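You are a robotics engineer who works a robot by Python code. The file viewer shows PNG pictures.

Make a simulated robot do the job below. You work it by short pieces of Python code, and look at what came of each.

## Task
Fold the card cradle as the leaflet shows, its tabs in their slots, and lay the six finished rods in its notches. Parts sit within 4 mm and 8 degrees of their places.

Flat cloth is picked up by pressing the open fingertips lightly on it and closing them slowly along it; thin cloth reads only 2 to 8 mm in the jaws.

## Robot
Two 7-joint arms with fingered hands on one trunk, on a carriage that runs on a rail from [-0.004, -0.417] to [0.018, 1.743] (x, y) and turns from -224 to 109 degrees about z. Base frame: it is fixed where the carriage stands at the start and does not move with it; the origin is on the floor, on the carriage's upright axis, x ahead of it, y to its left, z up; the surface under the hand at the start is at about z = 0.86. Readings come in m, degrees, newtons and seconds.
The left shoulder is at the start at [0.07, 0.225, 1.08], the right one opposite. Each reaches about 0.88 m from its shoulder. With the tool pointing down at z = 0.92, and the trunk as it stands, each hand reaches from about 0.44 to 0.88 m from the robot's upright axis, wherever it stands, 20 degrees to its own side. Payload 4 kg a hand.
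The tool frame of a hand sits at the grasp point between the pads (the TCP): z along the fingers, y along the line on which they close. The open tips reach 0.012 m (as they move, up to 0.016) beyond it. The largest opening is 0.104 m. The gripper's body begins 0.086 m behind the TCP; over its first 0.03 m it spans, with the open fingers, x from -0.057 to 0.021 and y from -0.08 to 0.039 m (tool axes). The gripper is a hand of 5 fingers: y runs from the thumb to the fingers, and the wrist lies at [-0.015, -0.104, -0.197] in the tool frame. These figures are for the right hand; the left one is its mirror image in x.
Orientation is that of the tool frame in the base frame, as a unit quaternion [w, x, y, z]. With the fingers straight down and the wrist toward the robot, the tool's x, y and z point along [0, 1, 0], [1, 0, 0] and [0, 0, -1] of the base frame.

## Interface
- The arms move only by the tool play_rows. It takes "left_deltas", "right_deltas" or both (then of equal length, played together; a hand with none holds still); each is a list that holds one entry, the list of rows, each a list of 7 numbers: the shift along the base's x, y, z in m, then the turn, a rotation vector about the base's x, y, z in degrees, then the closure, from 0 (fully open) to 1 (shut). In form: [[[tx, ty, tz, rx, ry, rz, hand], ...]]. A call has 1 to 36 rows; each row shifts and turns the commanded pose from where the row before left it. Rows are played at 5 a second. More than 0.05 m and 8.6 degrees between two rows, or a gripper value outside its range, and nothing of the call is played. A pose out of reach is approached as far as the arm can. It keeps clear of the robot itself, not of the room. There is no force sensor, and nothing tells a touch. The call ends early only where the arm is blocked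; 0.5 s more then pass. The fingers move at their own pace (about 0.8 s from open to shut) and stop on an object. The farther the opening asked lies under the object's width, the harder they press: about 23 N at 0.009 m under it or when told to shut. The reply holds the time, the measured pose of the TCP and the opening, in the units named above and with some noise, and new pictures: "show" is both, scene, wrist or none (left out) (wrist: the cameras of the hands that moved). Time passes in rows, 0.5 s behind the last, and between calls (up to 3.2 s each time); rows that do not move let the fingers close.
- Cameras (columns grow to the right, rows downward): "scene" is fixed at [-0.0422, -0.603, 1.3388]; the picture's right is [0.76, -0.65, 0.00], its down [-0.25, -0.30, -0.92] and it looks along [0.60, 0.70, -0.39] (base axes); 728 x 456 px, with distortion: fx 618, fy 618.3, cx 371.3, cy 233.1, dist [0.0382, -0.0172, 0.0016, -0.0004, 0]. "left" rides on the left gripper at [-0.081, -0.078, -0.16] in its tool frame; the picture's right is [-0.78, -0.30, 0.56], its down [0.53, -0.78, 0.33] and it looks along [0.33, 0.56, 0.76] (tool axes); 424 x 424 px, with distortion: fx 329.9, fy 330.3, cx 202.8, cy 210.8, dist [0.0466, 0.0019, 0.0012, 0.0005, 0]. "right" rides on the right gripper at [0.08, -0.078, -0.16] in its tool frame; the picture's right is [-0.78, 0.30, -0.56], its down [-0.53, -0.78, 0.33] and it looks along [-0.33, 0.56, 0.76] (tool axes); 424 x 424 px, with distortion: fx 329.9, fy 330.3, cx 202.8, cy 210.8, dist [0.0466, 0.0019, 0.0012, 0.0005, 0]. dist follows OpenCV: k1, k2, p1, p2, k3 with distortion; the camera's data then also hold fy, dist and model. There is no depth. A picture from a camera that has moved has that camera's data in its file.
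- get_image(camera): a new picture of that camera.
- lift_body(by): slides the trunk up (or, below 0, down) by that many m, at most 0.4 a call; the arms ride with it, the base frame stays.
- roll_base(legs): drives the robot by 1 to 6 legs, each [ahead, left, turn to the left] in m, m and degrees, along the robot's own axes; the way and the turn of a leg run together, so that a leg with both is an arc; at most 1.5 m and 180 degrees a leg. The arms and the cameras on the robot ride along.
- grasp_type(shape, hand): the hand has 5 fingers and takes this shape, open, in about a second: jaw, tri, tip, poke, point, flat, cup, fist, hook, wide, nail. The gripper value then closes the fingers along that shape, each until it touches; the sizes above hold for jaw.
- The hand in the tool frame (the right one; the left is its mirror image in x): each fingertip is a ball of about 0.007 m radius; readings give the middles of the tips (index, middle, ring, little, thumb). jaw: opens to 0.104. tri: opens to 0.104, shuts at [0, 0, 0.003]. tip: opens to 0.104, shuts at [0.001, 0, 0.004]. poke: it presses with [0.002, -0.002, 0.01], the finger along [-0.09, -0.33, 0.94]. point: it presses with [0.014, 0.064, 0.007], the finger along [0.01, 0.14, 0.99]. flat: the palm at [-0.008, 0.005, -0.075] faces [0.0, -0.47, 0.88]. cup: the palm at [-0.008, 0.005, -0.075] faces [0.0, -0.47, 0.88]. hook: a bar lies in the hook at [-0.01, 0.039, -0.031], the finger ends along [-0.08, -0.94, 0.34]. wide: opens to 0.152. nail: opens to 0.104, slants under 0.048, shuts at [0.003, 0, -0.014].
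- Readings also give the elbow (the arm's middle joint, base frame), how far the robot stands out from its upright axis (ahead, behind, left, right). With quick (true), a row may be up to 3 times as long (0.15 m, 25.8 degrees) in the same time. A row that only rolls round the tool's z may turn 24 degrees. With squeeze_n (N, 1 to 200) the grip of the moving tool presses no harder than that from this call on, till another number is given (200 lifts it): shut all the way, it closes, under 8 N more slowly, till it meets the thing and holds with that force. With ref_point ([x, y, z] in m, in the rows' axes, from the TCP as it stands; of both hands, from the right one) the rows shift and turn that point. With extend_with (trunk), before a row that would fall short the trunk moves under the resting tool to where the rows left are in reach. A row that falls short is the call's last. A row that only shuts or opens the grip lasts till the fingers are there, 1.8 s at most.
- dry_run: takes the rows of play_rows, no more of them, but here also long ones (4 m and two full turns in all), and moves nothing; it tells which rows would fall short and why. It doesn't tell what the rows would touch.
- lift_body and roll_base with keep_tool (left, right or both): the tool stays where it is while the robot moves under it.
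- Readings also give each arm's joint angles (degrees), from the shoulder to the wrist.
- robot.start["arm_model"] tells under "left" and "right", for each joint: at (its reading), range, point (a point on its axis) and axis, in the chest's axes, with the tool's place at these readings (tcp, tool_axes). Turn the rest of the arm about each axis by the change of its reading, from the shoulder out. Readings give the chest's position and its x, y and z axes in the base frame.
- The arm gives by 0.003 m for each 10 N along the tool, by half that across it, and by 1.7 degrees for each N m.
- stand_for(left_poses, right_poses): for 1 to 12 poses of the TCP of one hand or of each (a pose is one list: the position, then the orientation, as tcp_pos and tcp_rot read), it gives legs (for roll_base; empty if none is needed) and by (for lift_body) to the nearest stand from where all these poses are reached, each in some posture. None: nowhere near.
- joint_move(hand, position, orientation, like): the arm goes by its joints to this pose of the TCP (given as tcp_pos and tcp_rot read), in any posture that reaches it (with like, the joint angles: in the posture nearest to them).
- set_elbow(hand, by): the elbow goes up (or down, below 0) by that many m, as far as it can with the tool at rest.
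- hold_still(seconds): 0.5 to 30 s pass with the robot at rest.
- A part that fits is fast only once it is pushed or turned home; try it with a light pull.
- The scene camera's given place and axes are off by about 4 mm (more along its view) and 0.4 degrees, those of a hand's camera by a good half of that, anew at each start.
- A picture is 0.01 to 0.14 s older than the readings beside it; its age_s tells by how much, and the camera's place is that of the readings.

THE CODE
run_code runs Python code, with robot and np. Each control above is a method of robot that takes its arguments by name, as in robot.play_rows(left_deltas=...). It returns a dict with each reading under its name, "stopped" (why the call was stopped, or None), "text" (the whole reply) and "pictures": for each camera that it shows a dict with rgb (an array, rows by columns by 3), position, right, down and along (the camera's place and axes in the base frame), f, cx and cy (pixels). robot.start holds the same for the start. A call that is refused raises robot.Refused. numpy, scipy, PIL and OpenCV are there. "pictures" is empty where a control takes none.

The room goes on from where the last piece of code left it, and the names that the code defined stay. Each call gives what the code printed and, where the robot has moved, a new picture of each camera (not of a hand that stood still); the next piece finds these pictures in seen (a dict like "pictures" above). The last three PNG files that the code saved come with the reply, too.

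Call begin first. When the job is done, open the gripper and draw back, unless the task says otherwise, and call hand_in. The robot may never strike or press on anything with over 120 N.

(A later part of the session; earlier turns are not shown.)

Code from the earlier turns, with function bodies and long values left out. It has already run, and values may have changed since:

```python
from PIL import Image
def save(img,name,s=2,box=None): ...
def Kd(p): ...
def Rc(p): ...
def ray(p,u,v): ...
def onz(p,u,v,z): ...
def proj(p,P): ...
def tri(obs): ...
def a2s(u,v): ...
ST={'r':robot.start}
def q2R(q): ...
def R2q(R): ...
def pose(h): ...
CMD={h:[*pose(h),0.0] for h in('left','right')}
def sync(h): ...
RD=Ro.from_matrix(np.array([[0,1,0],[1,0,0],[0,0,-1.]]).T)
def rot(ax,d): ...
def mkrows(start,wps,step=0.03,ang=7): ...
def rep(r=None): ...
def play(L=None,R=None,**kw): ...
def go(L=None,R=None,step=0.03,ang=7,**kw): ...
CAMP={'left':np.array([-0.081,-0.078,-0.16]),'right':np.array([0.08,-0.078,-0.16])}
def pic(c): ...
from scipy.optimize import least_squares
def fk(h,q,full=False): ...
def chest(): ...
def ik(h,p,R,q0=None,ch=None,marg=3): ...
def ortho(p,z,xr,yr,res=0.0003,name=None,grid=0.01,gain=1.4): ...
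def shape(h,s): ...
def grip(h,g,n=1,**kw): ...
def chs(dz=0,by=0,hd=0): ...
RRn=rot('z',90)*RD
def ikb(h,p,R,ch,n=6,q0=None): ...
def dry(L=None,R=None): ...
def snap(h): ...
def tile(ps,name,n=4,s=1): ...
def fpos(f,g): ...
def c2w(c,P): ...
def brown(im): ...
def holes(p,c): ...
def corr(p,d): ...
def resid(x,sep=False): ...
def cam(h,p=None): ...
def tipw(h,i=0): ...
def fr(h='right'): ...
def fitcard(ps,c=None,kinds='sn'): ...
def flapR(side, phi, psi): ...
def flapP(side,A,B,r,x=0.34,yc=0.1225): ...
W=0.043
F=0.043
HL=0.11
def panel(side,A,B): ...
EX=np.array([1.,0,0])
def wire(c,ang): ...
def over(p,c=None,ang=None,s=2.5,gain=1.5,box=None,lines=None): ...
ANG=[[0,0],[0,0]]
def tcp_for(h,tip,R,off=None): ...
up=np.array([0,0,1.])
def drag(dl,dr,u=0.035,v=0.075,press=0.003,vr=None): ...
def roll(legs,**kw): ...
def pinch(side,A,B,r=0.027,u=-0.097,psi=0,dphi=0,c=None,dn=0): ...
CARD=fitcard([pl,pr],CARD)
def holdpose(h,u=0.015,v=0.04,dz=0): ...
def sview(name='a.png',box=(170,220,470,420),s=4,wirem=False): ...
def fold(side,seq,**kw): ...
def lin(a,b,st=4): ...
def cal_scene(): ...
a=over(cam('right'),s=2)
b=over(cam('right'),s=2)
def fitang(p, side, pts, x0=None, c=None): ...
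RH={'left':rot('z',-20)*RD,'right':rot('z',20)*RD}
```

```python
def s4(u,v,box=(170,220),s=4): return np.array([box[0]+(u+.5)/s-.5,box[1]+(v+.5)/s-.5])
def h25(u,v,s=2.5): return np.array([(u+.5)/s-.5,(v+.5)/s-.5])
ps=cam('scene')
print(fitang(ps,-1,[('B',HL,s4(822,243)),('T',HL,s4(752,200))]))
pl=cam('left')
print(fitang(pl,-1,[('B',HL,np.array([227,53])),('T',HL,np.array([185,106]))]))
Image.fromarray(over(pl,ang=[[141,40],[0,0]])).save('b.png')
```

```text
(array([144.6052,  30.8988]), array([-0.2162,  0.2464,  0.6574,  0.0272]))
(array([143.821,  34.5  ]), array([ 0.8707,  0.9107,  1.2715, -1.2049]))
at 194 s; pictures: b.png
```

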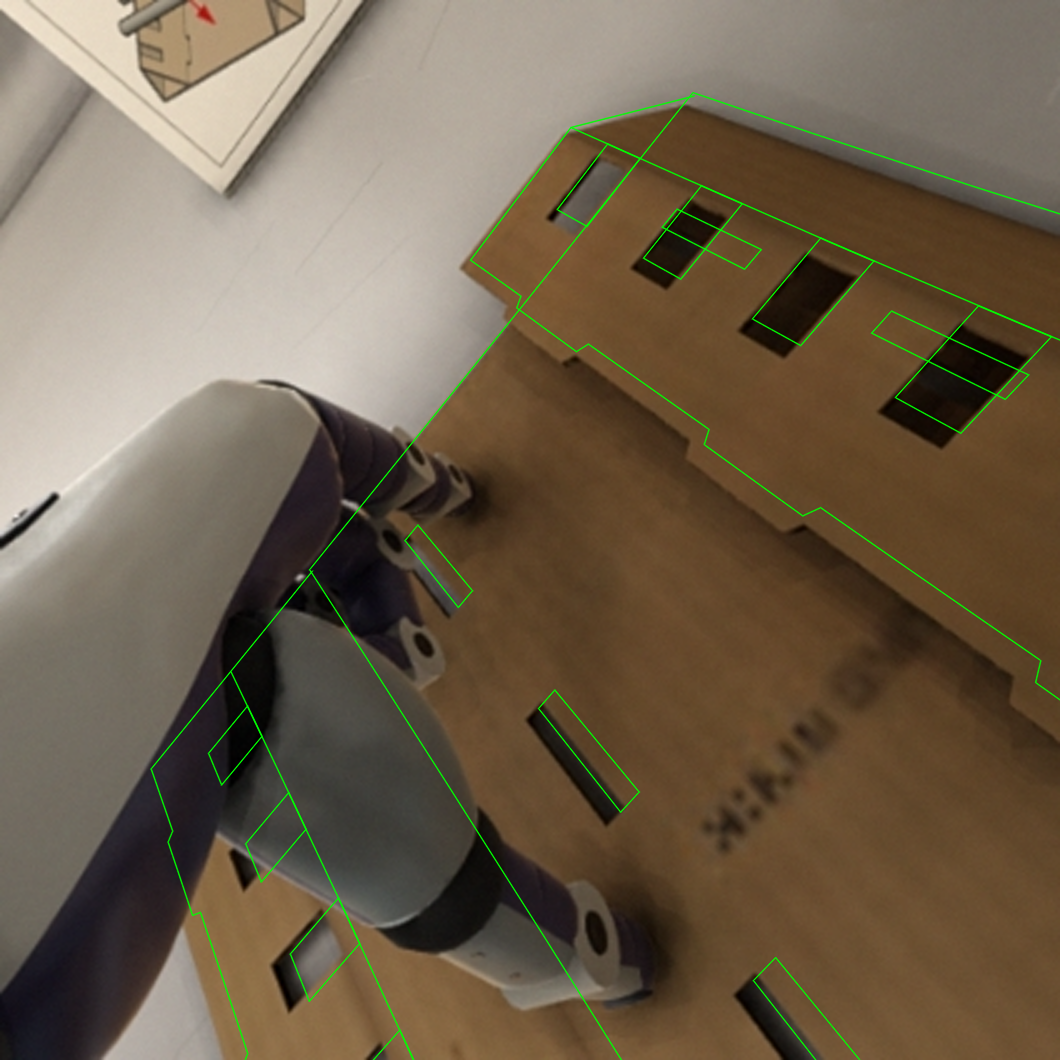

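```python
CARD[1]+=0.002
fold(-1,lin((155,4),(163,0)),dphi=-6); fr()
robot.hold_still(seconds=1.0)
Image.fromarray(over(cam('left'),ang=[[150,33],[0,0]])).save('c.png')
fold(-1,lin((163,0),(116,3)))
grip('right',0.6,2); fr()
ANG[0]=[116,3]; Image.fromarray(over(cam('right'))).save('b.png'); sview(wirem=True)
```

```text
r cmd [0.3284 0.1077 0.8814] meas [0.3287 0.104  0.8819] ix [0.0026, 0.0016, 0.0033] th [0.0, -0.0102, 0.0037] W [0.332  0.1021 0.8794] [0.3323 0.1    0.8913] 0.0
r cmd [0.3276 0.0732 0.9245] meas [0.3274 0.0727 0.9232] ix [-0.0001, 0.0281, 0.0046] th [0.0002, -0.0288, 0.0025] W [0.3326 0.0972 0.9096] [0.3293 0.0474 0.937 ] 0.0435
at 206 s; pictures: scene, right, c.png, b.png, a.png
```

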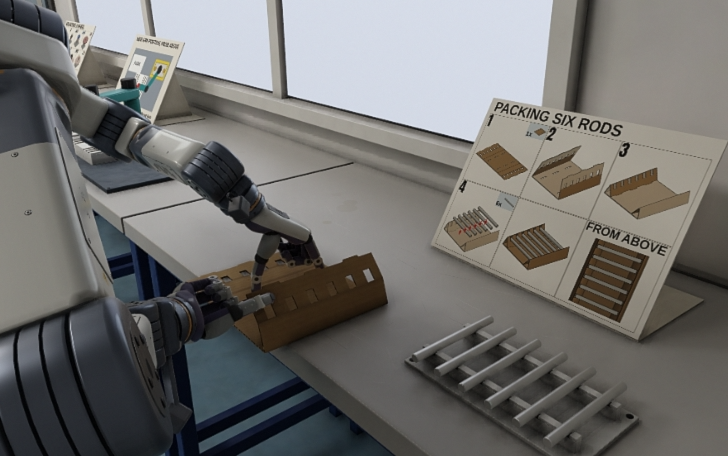

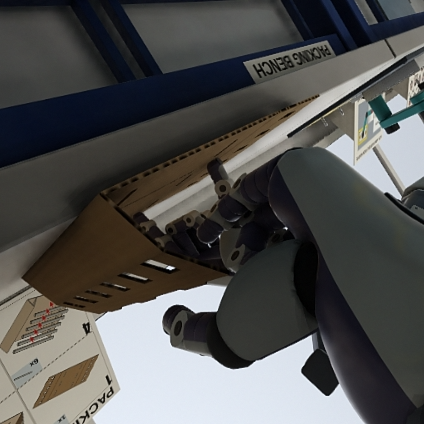

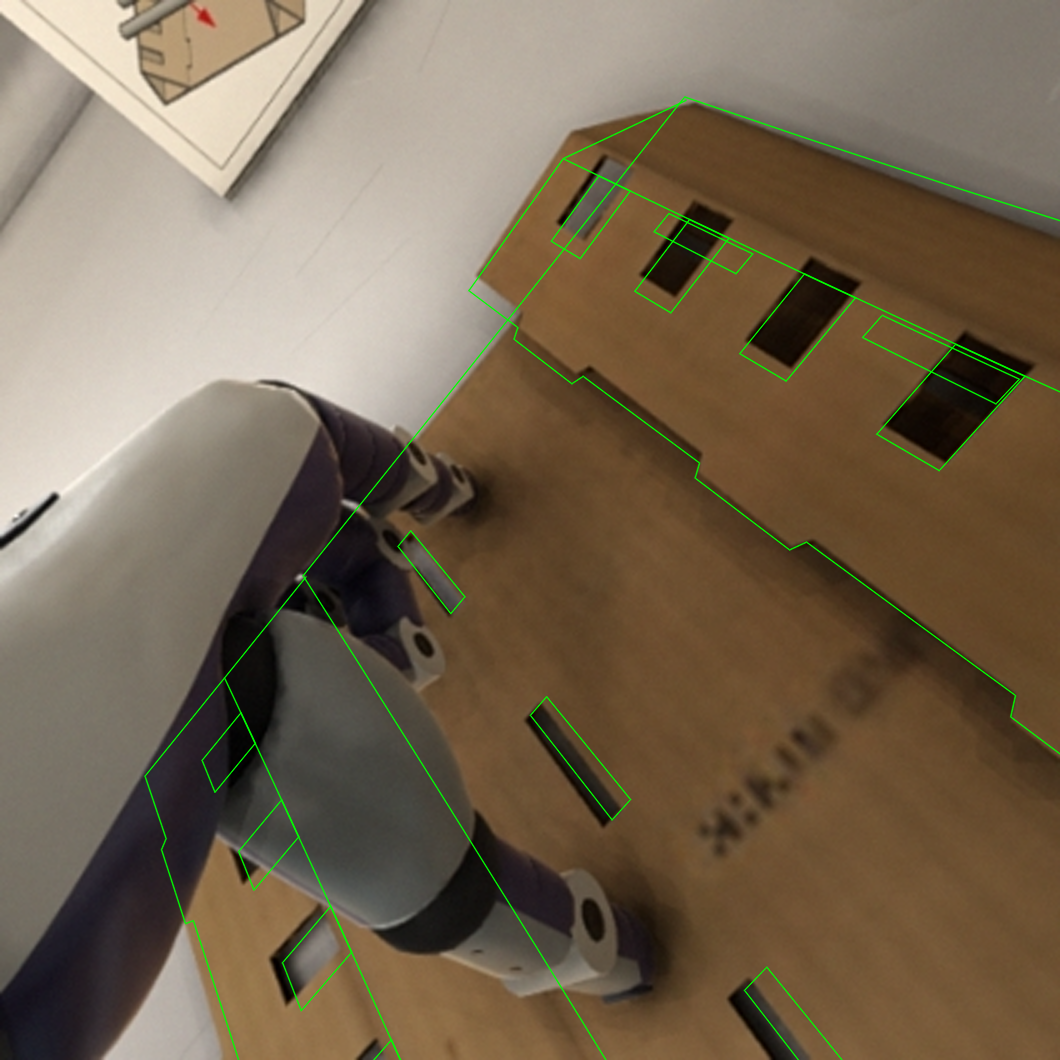

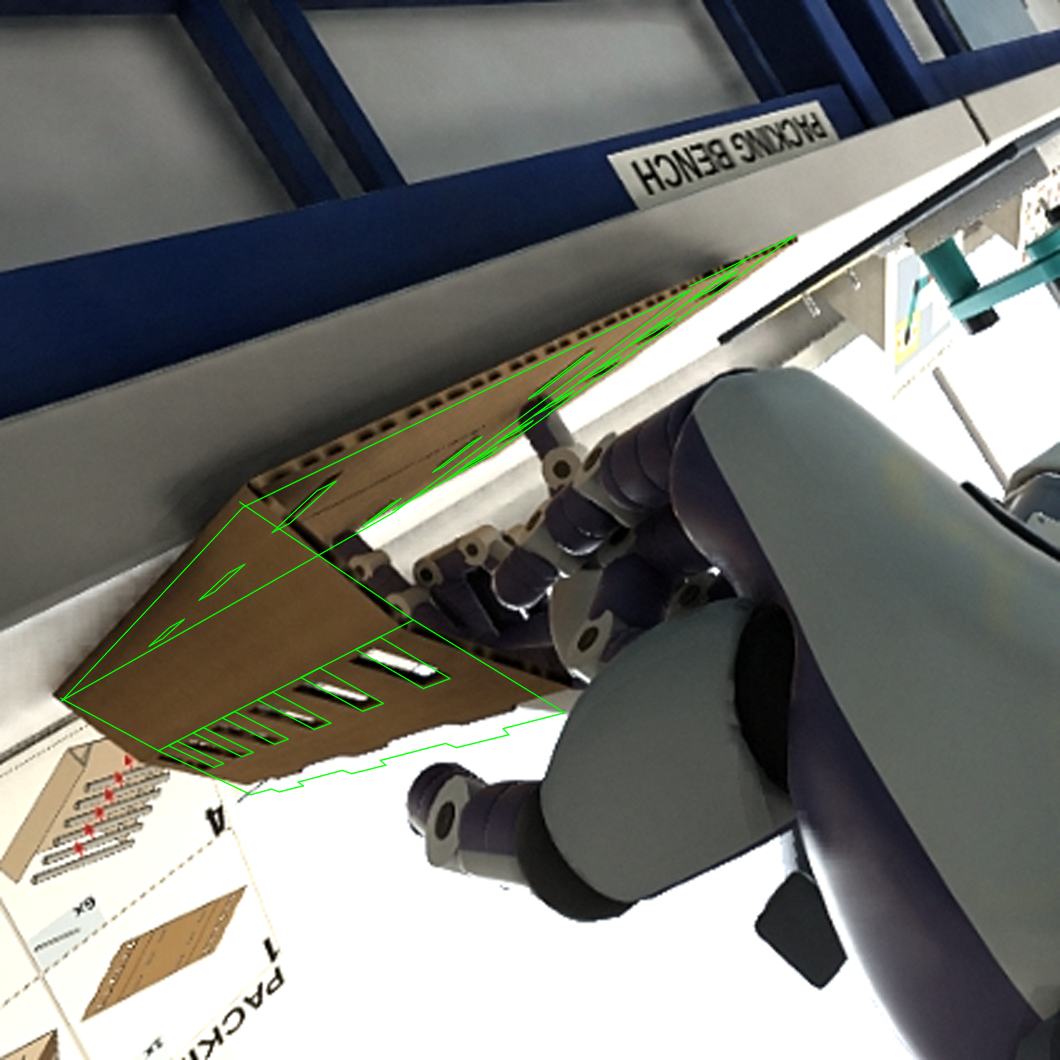

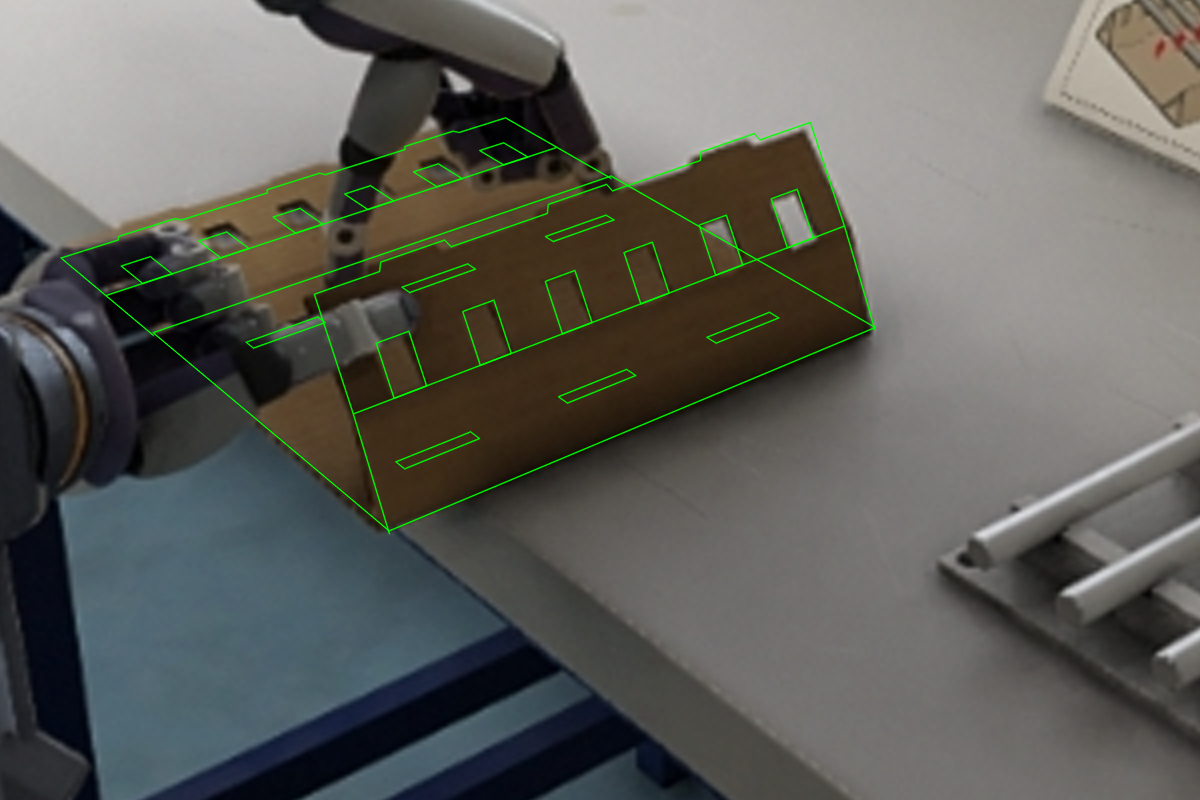

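```python
ANG[0]=[108,22]
p,R=pinch(-1,116,3,u=-0.15)
Rw=[(p,R),([0.29,0.0,1.0],flapR(-1,95,30)),([0.42,-0.02,1.05],rot('z',60)*RD)]
Lw=[(CMD['left'][0]+0.03*up,None),([0.46,0.22,0.98],None),([0.48,0.36,1.02],rot('z',-60)*RD)]
dry(R=Rw)
go(R=Rw[:1],step=0.012); go(L=Lw); go(R=Rw[1:]); rep()
```

```text
right hand would fall short: row 2, 3 (row 2: joint 4 at its end (1 is at the shoulder); short by 0.061 m and 21.0 degrees; another posture of the arm reaches the last pose; with extend_with the robot looks for a place from which the rows are in reach)
right fingertips at the last pose, as now bent (base frame): [[0.435, 0.003, 1.045], [0.426, -0.029, 1.096], [0.439, -0.04, 1.105], [0.447, -0.047, 1.111], [0.406, -0.046, 1.046]]
left [0.4795 0.3608 1.0202] err mm [-0.5  0.8  0.2] deg [-0.2 -0.2 -0.2] w 0.095 J [67.7, 53.6, -74.9, 118.3, 75.3, -56.2, 2.8]
right [0.2809 0.0401 0.9565] err mm [-139.1   60.1  -93.5] deg [-35.3 -71.   38.4] w 0.0435 J [-33.9, 79.9, -48.8, 143.8, -80.1, -41.9, 9.9]
t 214.6 stopped None
at 215 s; pictures: scene, right, left
```

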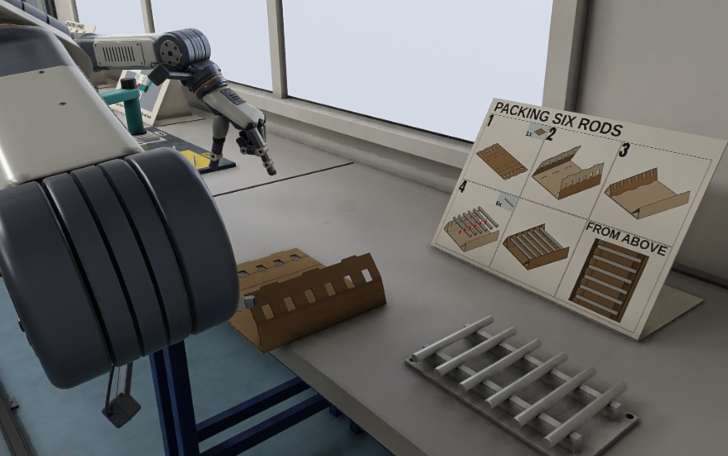

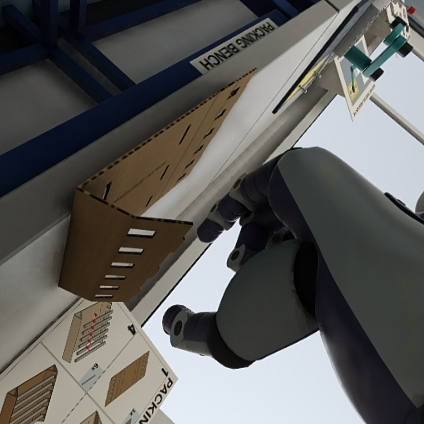

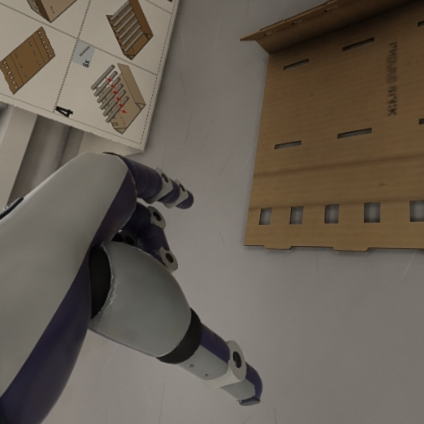

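```python
pl,pr=cam('left'),cam('right')
Image.fromarray(np.hstack([over(pl,s=2),over(pr,s=2)])).save('a.png')
```

```text
at 217 s; pictures: a.png
```

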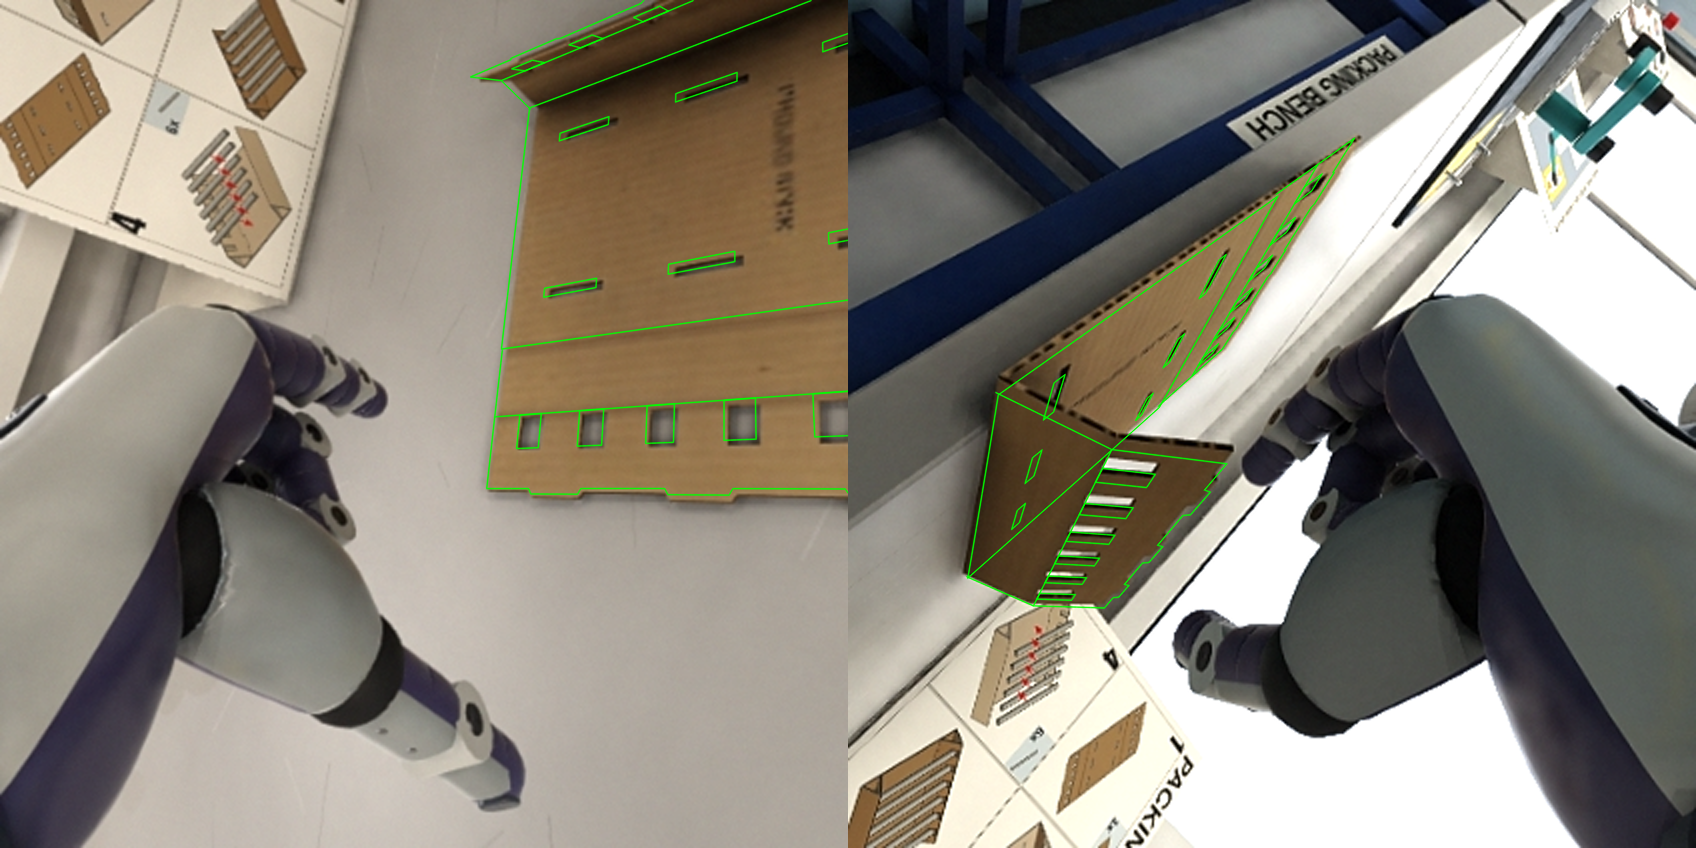

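```python
print(ST['r']['text'][-500:])
sync('right')
def ok(L=None,R=None,verbose=True):
    a={}
    for h,x in(('left',L),('right',R)):
        if x: a[h+'_deltas']=mkrows(CMD[h],[tuple(w[:3]) for w in x],10,360)
    n=max(len(v) for v in a.values())
    a={k:[(v+[[0,0,0,0,0,0,v[-1][6]]]*(n-len(v)))[:36]] for k,v in a.items()}
    t=robot.dry_run(**a)['text']; g='every row is in reach' in t
    if not g and verbose: print(t.split('\n')[0])
    return g
def sgo(L=None,R=None,**kw):
    if not ok(L,R): raise RuntimeError('not in reach')
    r=go(L=L,R=R,**kw)
    for h,x in(('left',L),('right',R)):
        if x and np.linalg.norm(pose(h)[0]-CMD[h][0])>0.015:
            print(r['text'][-400:]); sync(h); raise RuntimeError('fell short')
    return r
for Rw in ([([0.30,-0.10,0.93],flapR(-1,100,5)),([0.39,-0.10,0.98],flapR(-1,90,40)),([0.46,-0.06,1.0],RRn),([0.46,-0.05,1.02],rot('z',60)*RD)],
           [([0.31,-0.06,0.95],flapR(-1,110,10)),([0.40,-0.06,0.97],flapR(-1,100,35)),([0.47,-0.06,0.99],RRn),([0.47,-0.05,1.02],rot('z',60)*RD)]):
    g=ok(R=Rw); print(g)
    if g: break
```

```text
9]
right_elbow: [0.042, -0.3121, 1.2143]
right hand out of reach, approached as far as the arm can: row 3 (row 3: joint 4 at its end (1 is at the shoulder); short by 0.008 m and 3.0 degrees)
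right joints allow a turn about the tool's z of: [190.0, 0.0]
trunk travel left (down, up): [-0.776, 0.164]
robot x, y, heading: [0.004, 0.2435, 0.2]
stands out: [0.542, 0.228, 1.719, 0.884]
chest position: [0.0025, 0.2453, 1.2802]
chest axes: [[1.0, 0.0018, 0.0003], [-0.0018, 1.0, 0.0], [-0.0003, 0.0, 1.0]]
right hand would fall short: row 3, 4 (row 3: joint 2, 7 at its end (1 is at the shoulder); short by 0.035 m and 21.0 degrees; another posture of the arm reaches the last pose; with extend_with the robot looks for a place from which the rows are in reach)
False
True
at 220 s; pictures: scene
```

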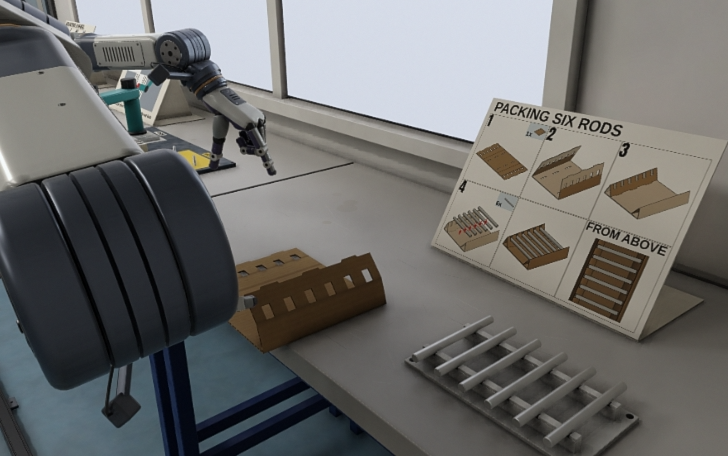

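```python
sgo(R=Rw); rep()
sgo(R=[([0.47,0.05,1.05],rot('z',50)*RD)],L=[([0.48,0.50,1.02],rot('z',-70)*RD)])
roll([[-0.0025,-0.243,0]]); rep()
pl,pr=cam('left'),cam('right'); CARD=fitcard([pl,pr],CARD)
Image.fromarray(np.hstack([over(pl,s=2),over(pr,s=2)])).save('a.png')
```

```text
left [0.4794 0.3612 1.0207] err mm [-0.6  1.2  0.7] deg [-0.2 -0.2 -0.2] w 0.095 J [69.3, 53.9, -76.5, 118.4, 75.9, -55.5, 3.1]
right [ 0.4711 -0.0488  1.0188] err mm [ 1.1  1.2 -1.2] deg [ 0.   0.1 -0.1] w 0.0435 J [-38.6, 125.8, 7.5, 112.1, -22.1, 22.6, 107.6]
t 226.3 stopped None
[-0.0007, 0.0085, 0.2] [0.0, 0.0115, 1.2795] None
left [0.4742 0.2639 1.0187] err mm [0. 0. 0.] deg [0. 0. 0.] w 0.0949 J [64.7, 70.7, -70.9, 110.5, 102.3, -57.5, -38.1]
right [ 0.4674 -0.1859  1.0488] err mm [0. 0. 0.] deg [0. 0. 0.] w 0.0435 J [-36.8, 144.0, 10.5, 123.4, -11.0, 3.5, 122.0]
t 230.9 stopped None
card [ 0.4286  0.1297  0.8636 -2.4774] [7] rms 0.42
at 232 s; pictures: scene, right, left, a.png
```

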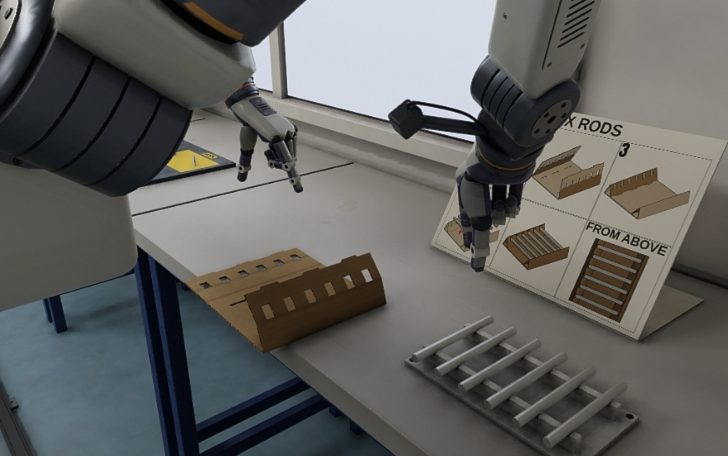

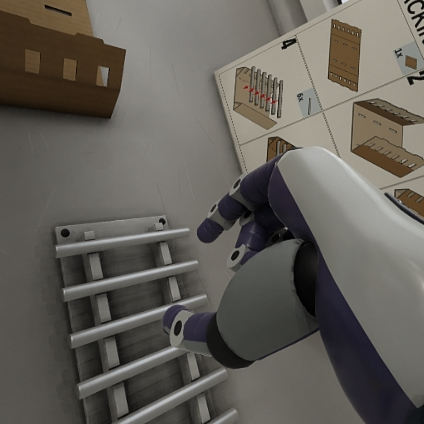

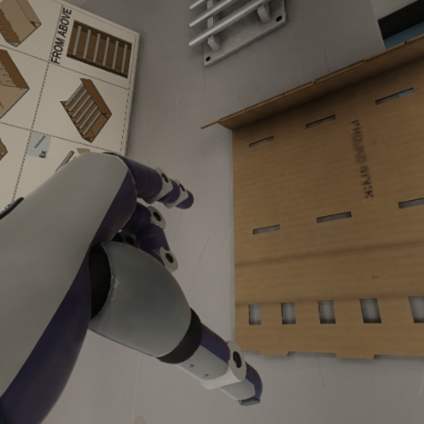

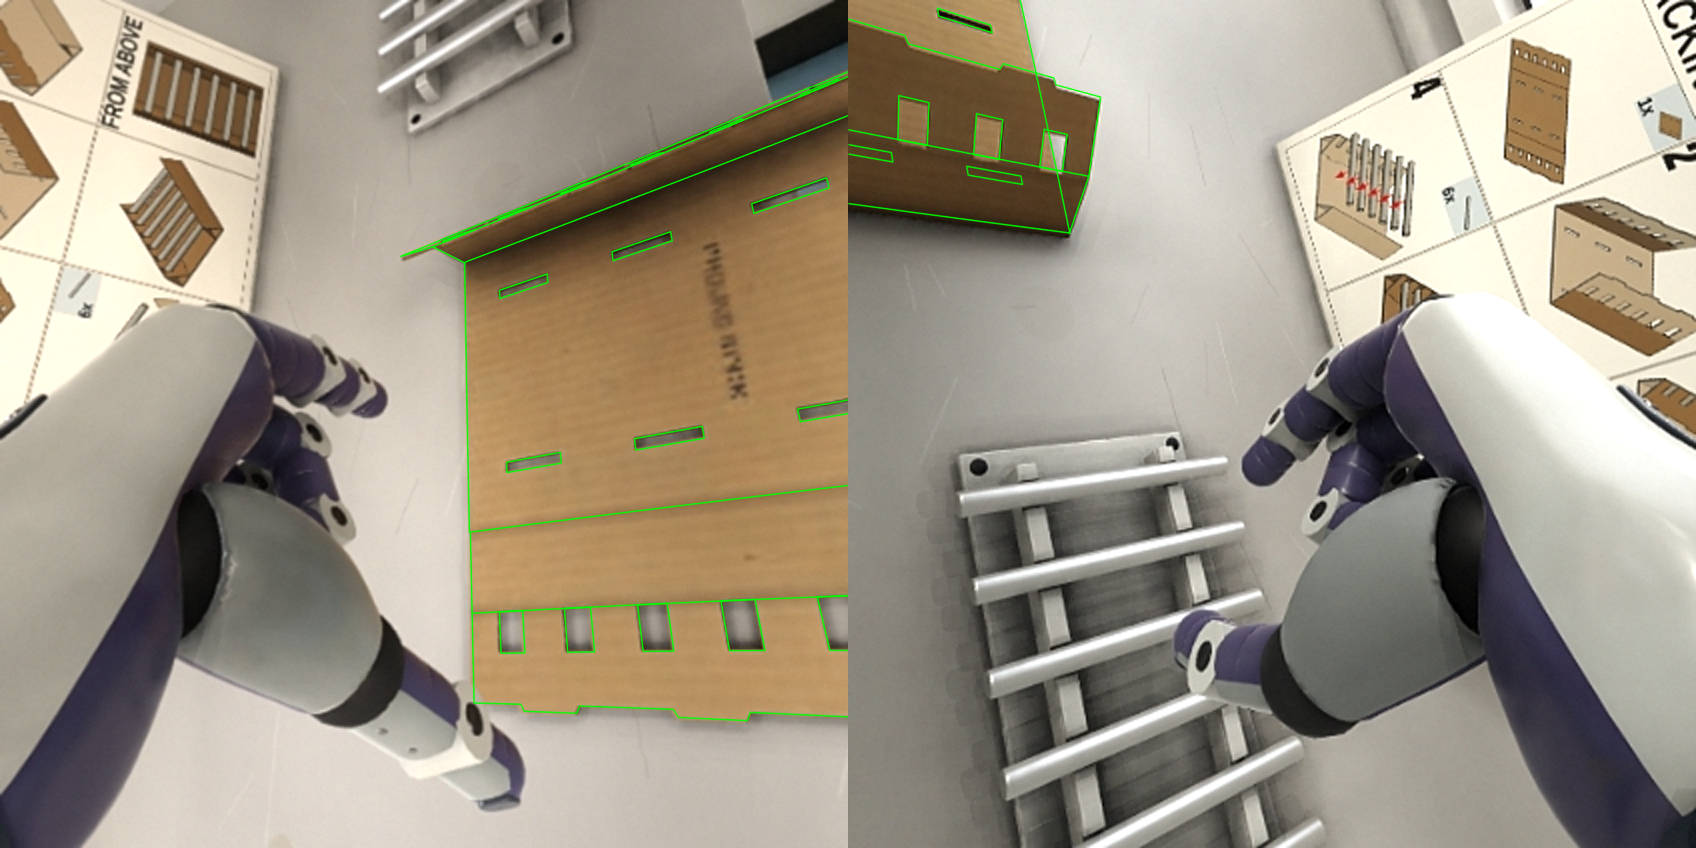

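```python
print(ST['r']['right_elbow'],ST['r']['left_elbow'])
p,R=pinch(1,0,0,u=-0.14); print(p)
Lw=[([0.33,0.355,1.0],rot('y',-45)*RD,0.6),([0.28,0.315,0.93],R),(p,R)]
print(ok(L=Lw+[pinch(1,A,4) for A in (0,30,60,90,120,155)]))
sgo(L=Lw); rep()
RH['right']=rot('z',-2.5)*RD
Rw=[([0.47,0.0,1.04],rot('z',20)*RD,0.0),([0.45,0.13,1.0],RH['right'])]
print(ok(R=Rw+[holdpose('right',u=0.02,v=0.002)]))
```

```text
[0.2521, -0.4144, 1.4866] [0.1861, 0.549, 1.2325]
[0.2917 0.2968 0.8644]
True
left [0.2935 0.2935 0.8669] err mm [ 1.8 -3.3  2.6] deg [ 0.1 -0.2  0. ] w 0.0415 J [-5.2, 47.8, -77.1, 81.3, -117.6, -111.5, 145.3]
right [ 0.4683 -0.188   1.0485] err mm [ 0.9 -2.1 -0.3] deg [ 0.4 -0.   0.1] w 0.0435 J [-36.9, 144.0, 10.5, 123.4, -11.0, 3.4, 121.9]
t 239.7 stopped None
right hand would fall short: row 1, 2, 3 (row 1: joint 1, 2 at its end (1 is at the shoulder); short by 0.042 m and 7.0 degrees; another posture of the arm reaches the last pose; with extend_with the robot looks for a place from which the rows are in reach)
False
at 240 s; pictures: scene, left
```

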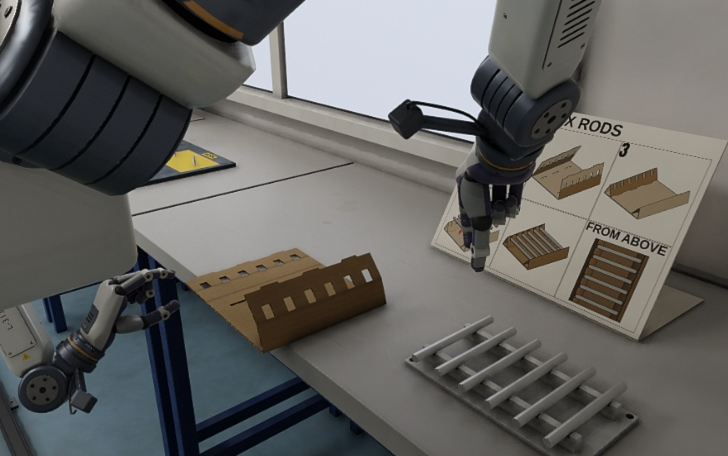

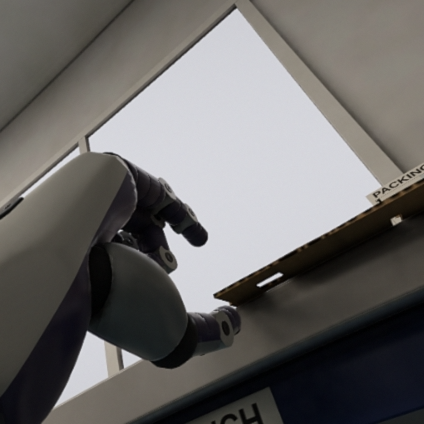

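```python
r=robot.set_elbow(hand='right',by=-0.35); ST['r']=r; print(r['text'][-700:]); sync('right'); rep()
print(ok(R=Rw+[holdpose('right',u=0.02,v=0.002)]))
```

```text
p_pos: [0.4683, -0.1879, 1.0486]
right_tcp_rot: [0.0, 0.341, 0.94, 0.002]
right_gripper_width: 0.0435
right_shape: tip
right_fingertips: [[-0.0001, 0.0281, 0.0046], [-0.0091, -0.0034, -0.0465], [-0.0257, -0.0078, -0.0563], [-0.0354, -0.0091, -0.0622], [0.0002, -0.0288, 0.0025]]
right_joint angles: [-37.9, 139.6, 14.0, 123.4, -58.7, 6.5, 167.7]
right_elbow: [0.2482, -0.4336, 1.4742]
right hand out of reach, approached as far as the arm can: row 1
trunk travel left (down, up): [-0.774, 0.166]
robot x, y, heading: [-0.0007, 0.0085, 0.2]
stands out: [0.53, 0.228, 1.956, 0.647]
chest position: [-0.0005, 0.0086, 1.2786]
chest axes: [[1.0, 0.002, 0.0001], [-0.002, 1.0, 0.0002], [0.0, -0.0002, 1.0]]
left [0.2934 0.2936 0.8674] err mm [ 1.7 -3.2  3.1] deg [ 0.1 -0.  -0.2] w 0.0415 J [-5.2, 48.2, -77.2, 81.9, -117.5, -111.3, 145.0]
right [ 0.4683 -0.1879  1.0486] err mm [0. 0. 0.] deg [0. 0. 0.] w 0.0435 J [-37.9, 139.6, 14.0, 123.4, -58.7, 6.5, 167.7]
t 241.2 stopped None
right hand would fall short: row 1, 2, 3 (row 1: joint 1, 2 at its end (1 is at the shoulder); short by 0.044 m and 7.0 degrees; another posture of the arm reaches the last pose; with extend_with the robot looks for a place from which the rows are in reach)
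False
at 241 s; pictures: scene, left
```

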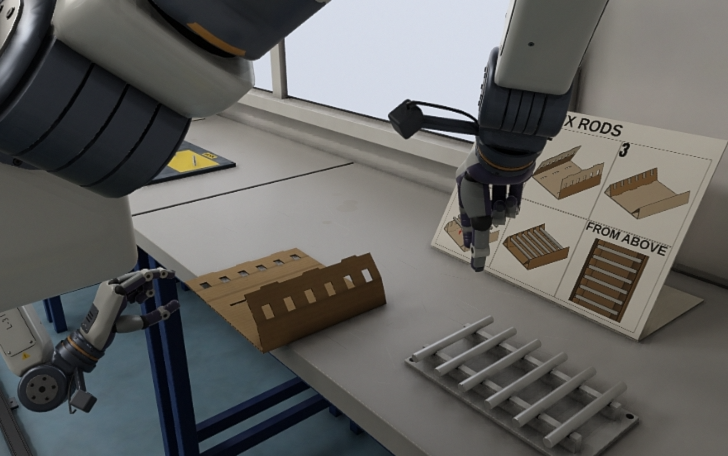

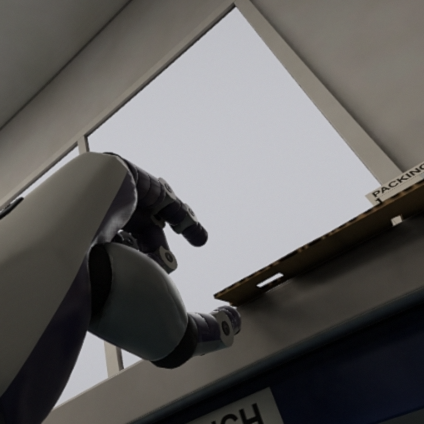

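```python
def simj(h,p,R,like):
    q1,e=ik(h,p,R,like); q0=np.array(ST['r'][h+'_joint angles']); c,A=chest(); print(q1.round(),e)
    for t in np.linspace(0,1,9):
        P,T,pts=fk(h,q0+(q1-q0)*t,True); print(round(t,2),'tcp',(A@P+c).round(2),'wrist',(A@pts[5]+c).round(2),'elbow',(A@pts[3]+c).round(2),'cam',(A@(P+T@CAMP[h])+c).round(2))
    return q1
pj,Rj=np.array([0.47,-0.15,1.08]),rot('z',30)*RD
qj=simj('right',pj,Rj,[55,50,-45,115,70,-90,0])
```

```text
[ 47.  50. -40. 130.  57. -86.  31.] 0.00010361085432265253
0.0 tcp [ 0.47 -0.19  1.05] wrist [ 0.41 -0.28  1.25] elbow [ 0.25 -0.43  1.47] cam [ 0.36 -0.2   1.21]
0.12 tcp [ 0.52 -0.22  1.12] wrist [ 0.39 -0.33  1.27] elbow [ 0.19 -0.48  1.46] cam [ 0.36 -0.23  1.24]
0.25 tcp [ 0.55 -0.28  1.17] wrist [ 0.37 -0.37  1.27] elbow [ 0.13 -0.52  1.42] cam [ 0.38 -0.27  1.25]
0.38 tcp [ 0.57 -0.34  1.2 ] wrist [ 0.36 -0.39  1.26] elbow [ 0.1  -0.54  1.37] cam [ 0.39 -0.29  1.26]
0.5 tcp [ 0.57 -0.38  1.19] wrist [ 0.36 -0.39  1.25] elbow [ 0.09 -0.56  1.3 ] cam [ 0.41 -0.29  1.25]
0.62 tcp [ 0.56 -0.38  1.15] wrist [ 0.36 -0.37  1.24] elbow [ 0.1  -0.55  1.24] cam [ 0.42 -0.28  1.24]
0.75 tcp [ 0.55 -0.33  1.1 ] wrist [ 0.37 -0.33  1.24] elbow [ 0.14 -0.54  1.19] cam [ 0.43 -0.24  1.22]
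0.88 tcp [ 0.52 -0.24  1.08] wrist [ 0.38 -0.28  1.25] elbow [ 0.19 -0.51  1.15] cam [ 0.41 -0.18  1.22]
1.0 tcp [ 0.47 -0.15  1.08] wrist [ 0.39 -0.22  1.28] elbow [ 0.25 -0.47  1.13] cam [ 0.36 -0.12  1.24]
at 241 s; pictures: none, as the robot has not moved
```

```python
sgo(L=[(CMD['left'][0]+[-0.015,0,0],None)])
roll([[0.001,0.1,0]])
def jmove(h,p,R,like=None):
    kw={} if like is None else {'like':[float(x) for x in like]}
    r=robot.joint_move(hand=h,position=[float(x) for x in p],orientation=R2q(R),**kw); ST['r']=r; sync(h); rep(); return r
jmove('right',pj+[0,0.1,0],Rj,qj)
roll([[-0.001,-0.1,0]])
print(ok(R=Rw+[holdpose('right',u=0.02,v=0.002)]))
```

```text
[-0.0004, 0.1066, -0.2] [0.0018, 0.1095, 1.2796] None
left [0.2774 0.3963 0.8658] err mm [-1.6  0.8 -0.6] deg [-0.1  0.  -0.1] w 0.0415 J [-10.3, 47.6, -71.9, 81.8, -120.8, -110.7, 146.0]
right [ 0.4703 -0.0503  1.081 ] err mm [0. 0. 0.] deg [0. 0. 0.] w 0.0435 J [46.7, 49.6, -39.0, 129.9, 57.6, -86.4, 30.4]
t 248.1 stopped None
[0.0004, 0.012, 0.2] [0.0014, 0.0155, 1.2794] None
True
at 250 s; pictures: scene, right, left
```

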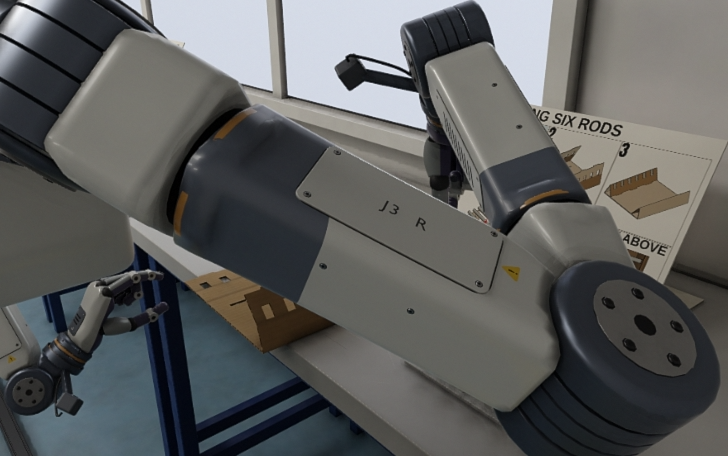

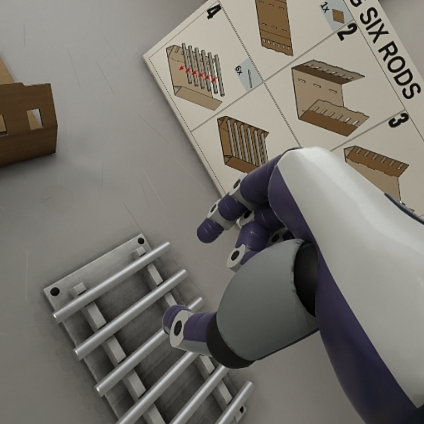

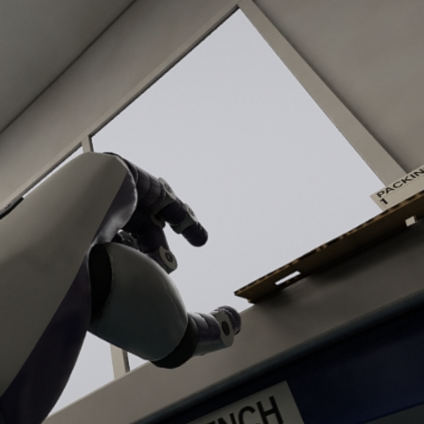

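```python
sgo(R=Rw,squeeze_n=200)
pr=cam('right'); CARD=fitcard([pr],CARD)
sgo(R=[holdpose('right',u=0.015,v=0.002,dz=0.02)]); go(R=[holdpose('right',u=0.015,v=0.002,dz=-0.006)],step=0.005); fr('right')
sgo(L=[pinch(1,0,0,u=-0.14)]); go(L=[pinch(1,0,0)],step=0.01); fr('left')
pl,pr=cam('left'),cam('right')
Image.fromarray(np.hstack([over(pl,s=2),over(pr,s=2)])).save('a.png')
```

```text
card [ 0.4269  0.1296  0.8636 -2.4363] [3] rms 0.14
r cmd [0.4418 0.127  0.8673] meas [0.4421 0.1254 0.8702] ix [0.0002, 0.0577, 0.0018] th [0.0003, -0.0608, 0.0009] W [0.4998 0.123  0.8686] [0.3814 0.1284 0.869 ] 0.0904
l cmd [0.3328 0.2948 0.8644] meas [0.3336 0.294  0.8648] ix [0.0005, 0.027, 0.0036] th [-0.0003, -0.0291, 0.0029] W [0.3372 0.2942 0.8918] [0.3365 0.2937 0.8357] 0.0415
at 261 s; pictures: scene, right, left, a.png
```

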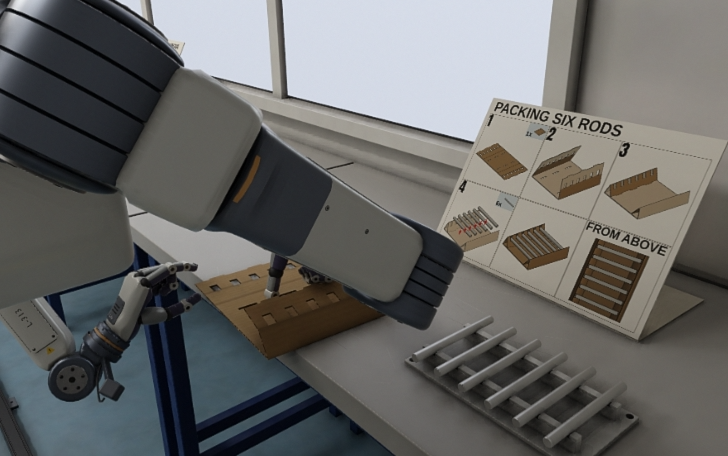

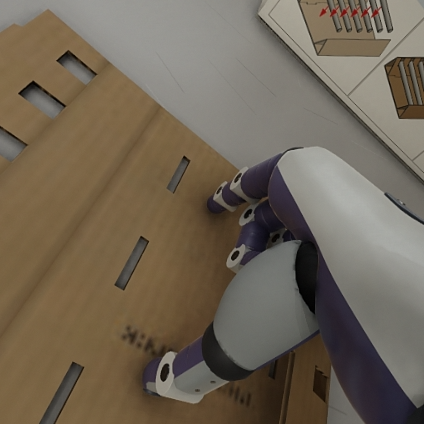

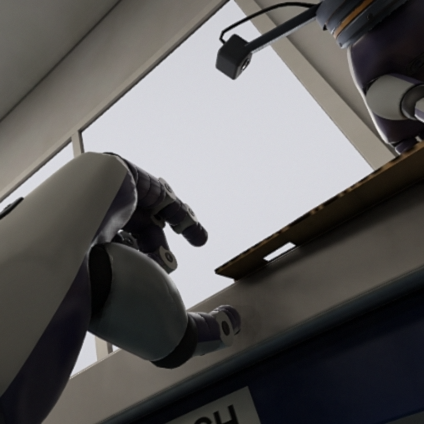

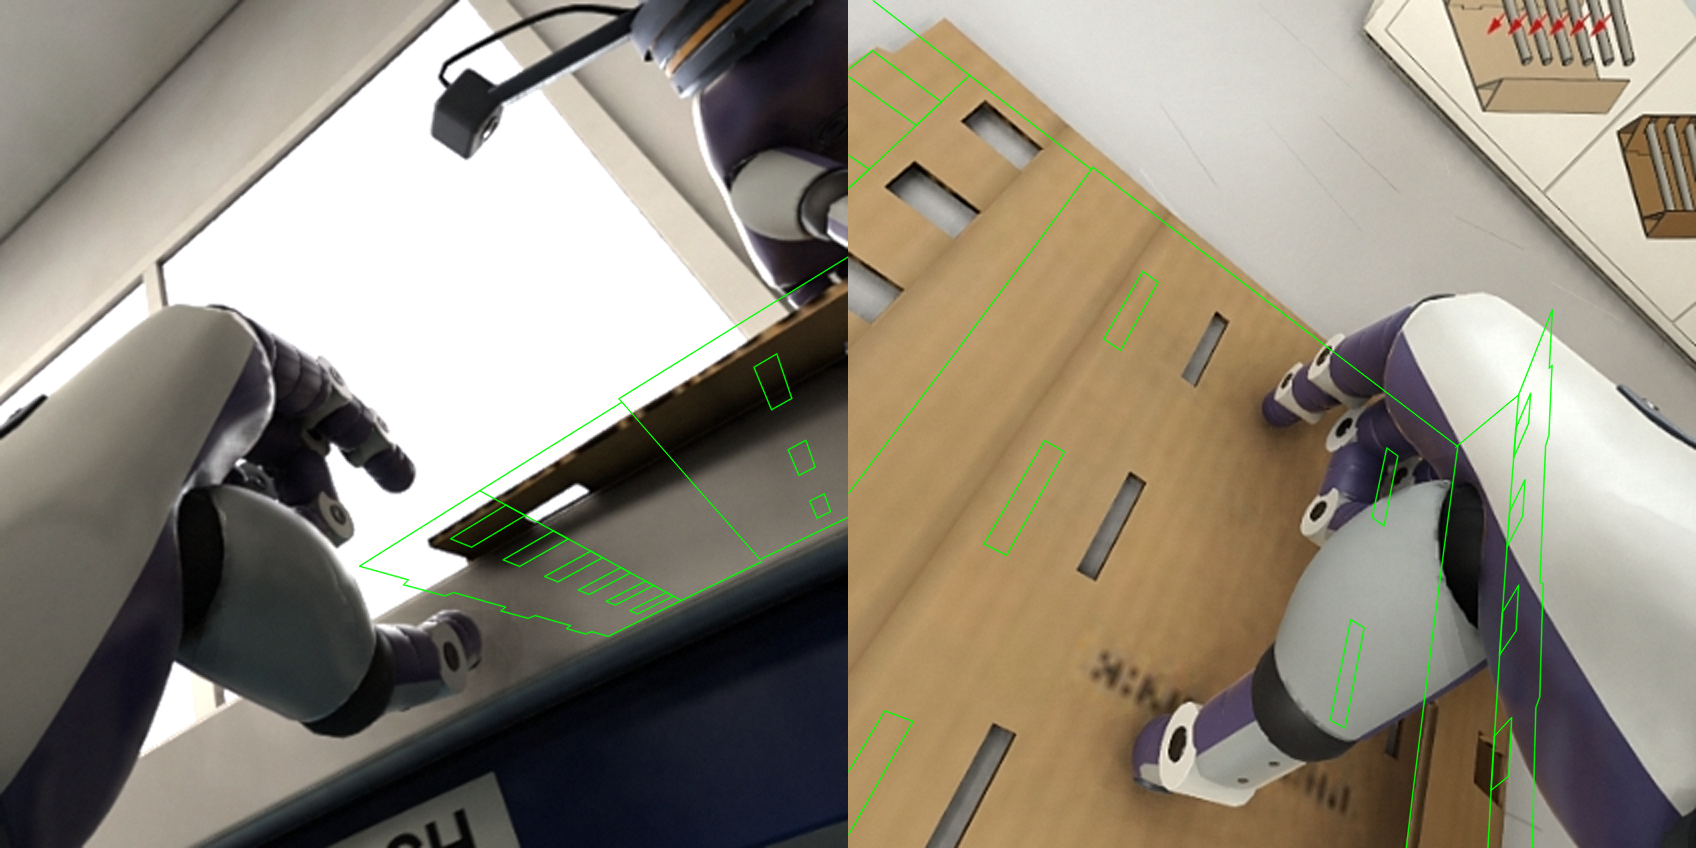

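```python
CARD=fitcard([pr],CARD+[0.003,-0.026,0,2]); CARD=fitcard([pr],CARD)
Image.fromarray(np.hstack([over(pl,s=2),over(pr,s=2)])).save('b.png'); sview(wirem=True)
```

```text
card [ 0.4281  0.1059  0.8636 -5.0742] [3] rms 0.47
card [ 0.428   0.1059  0.8636 -5.0888] [3] rms 0.48
at 263 s; pictures: b.png, a.png
```

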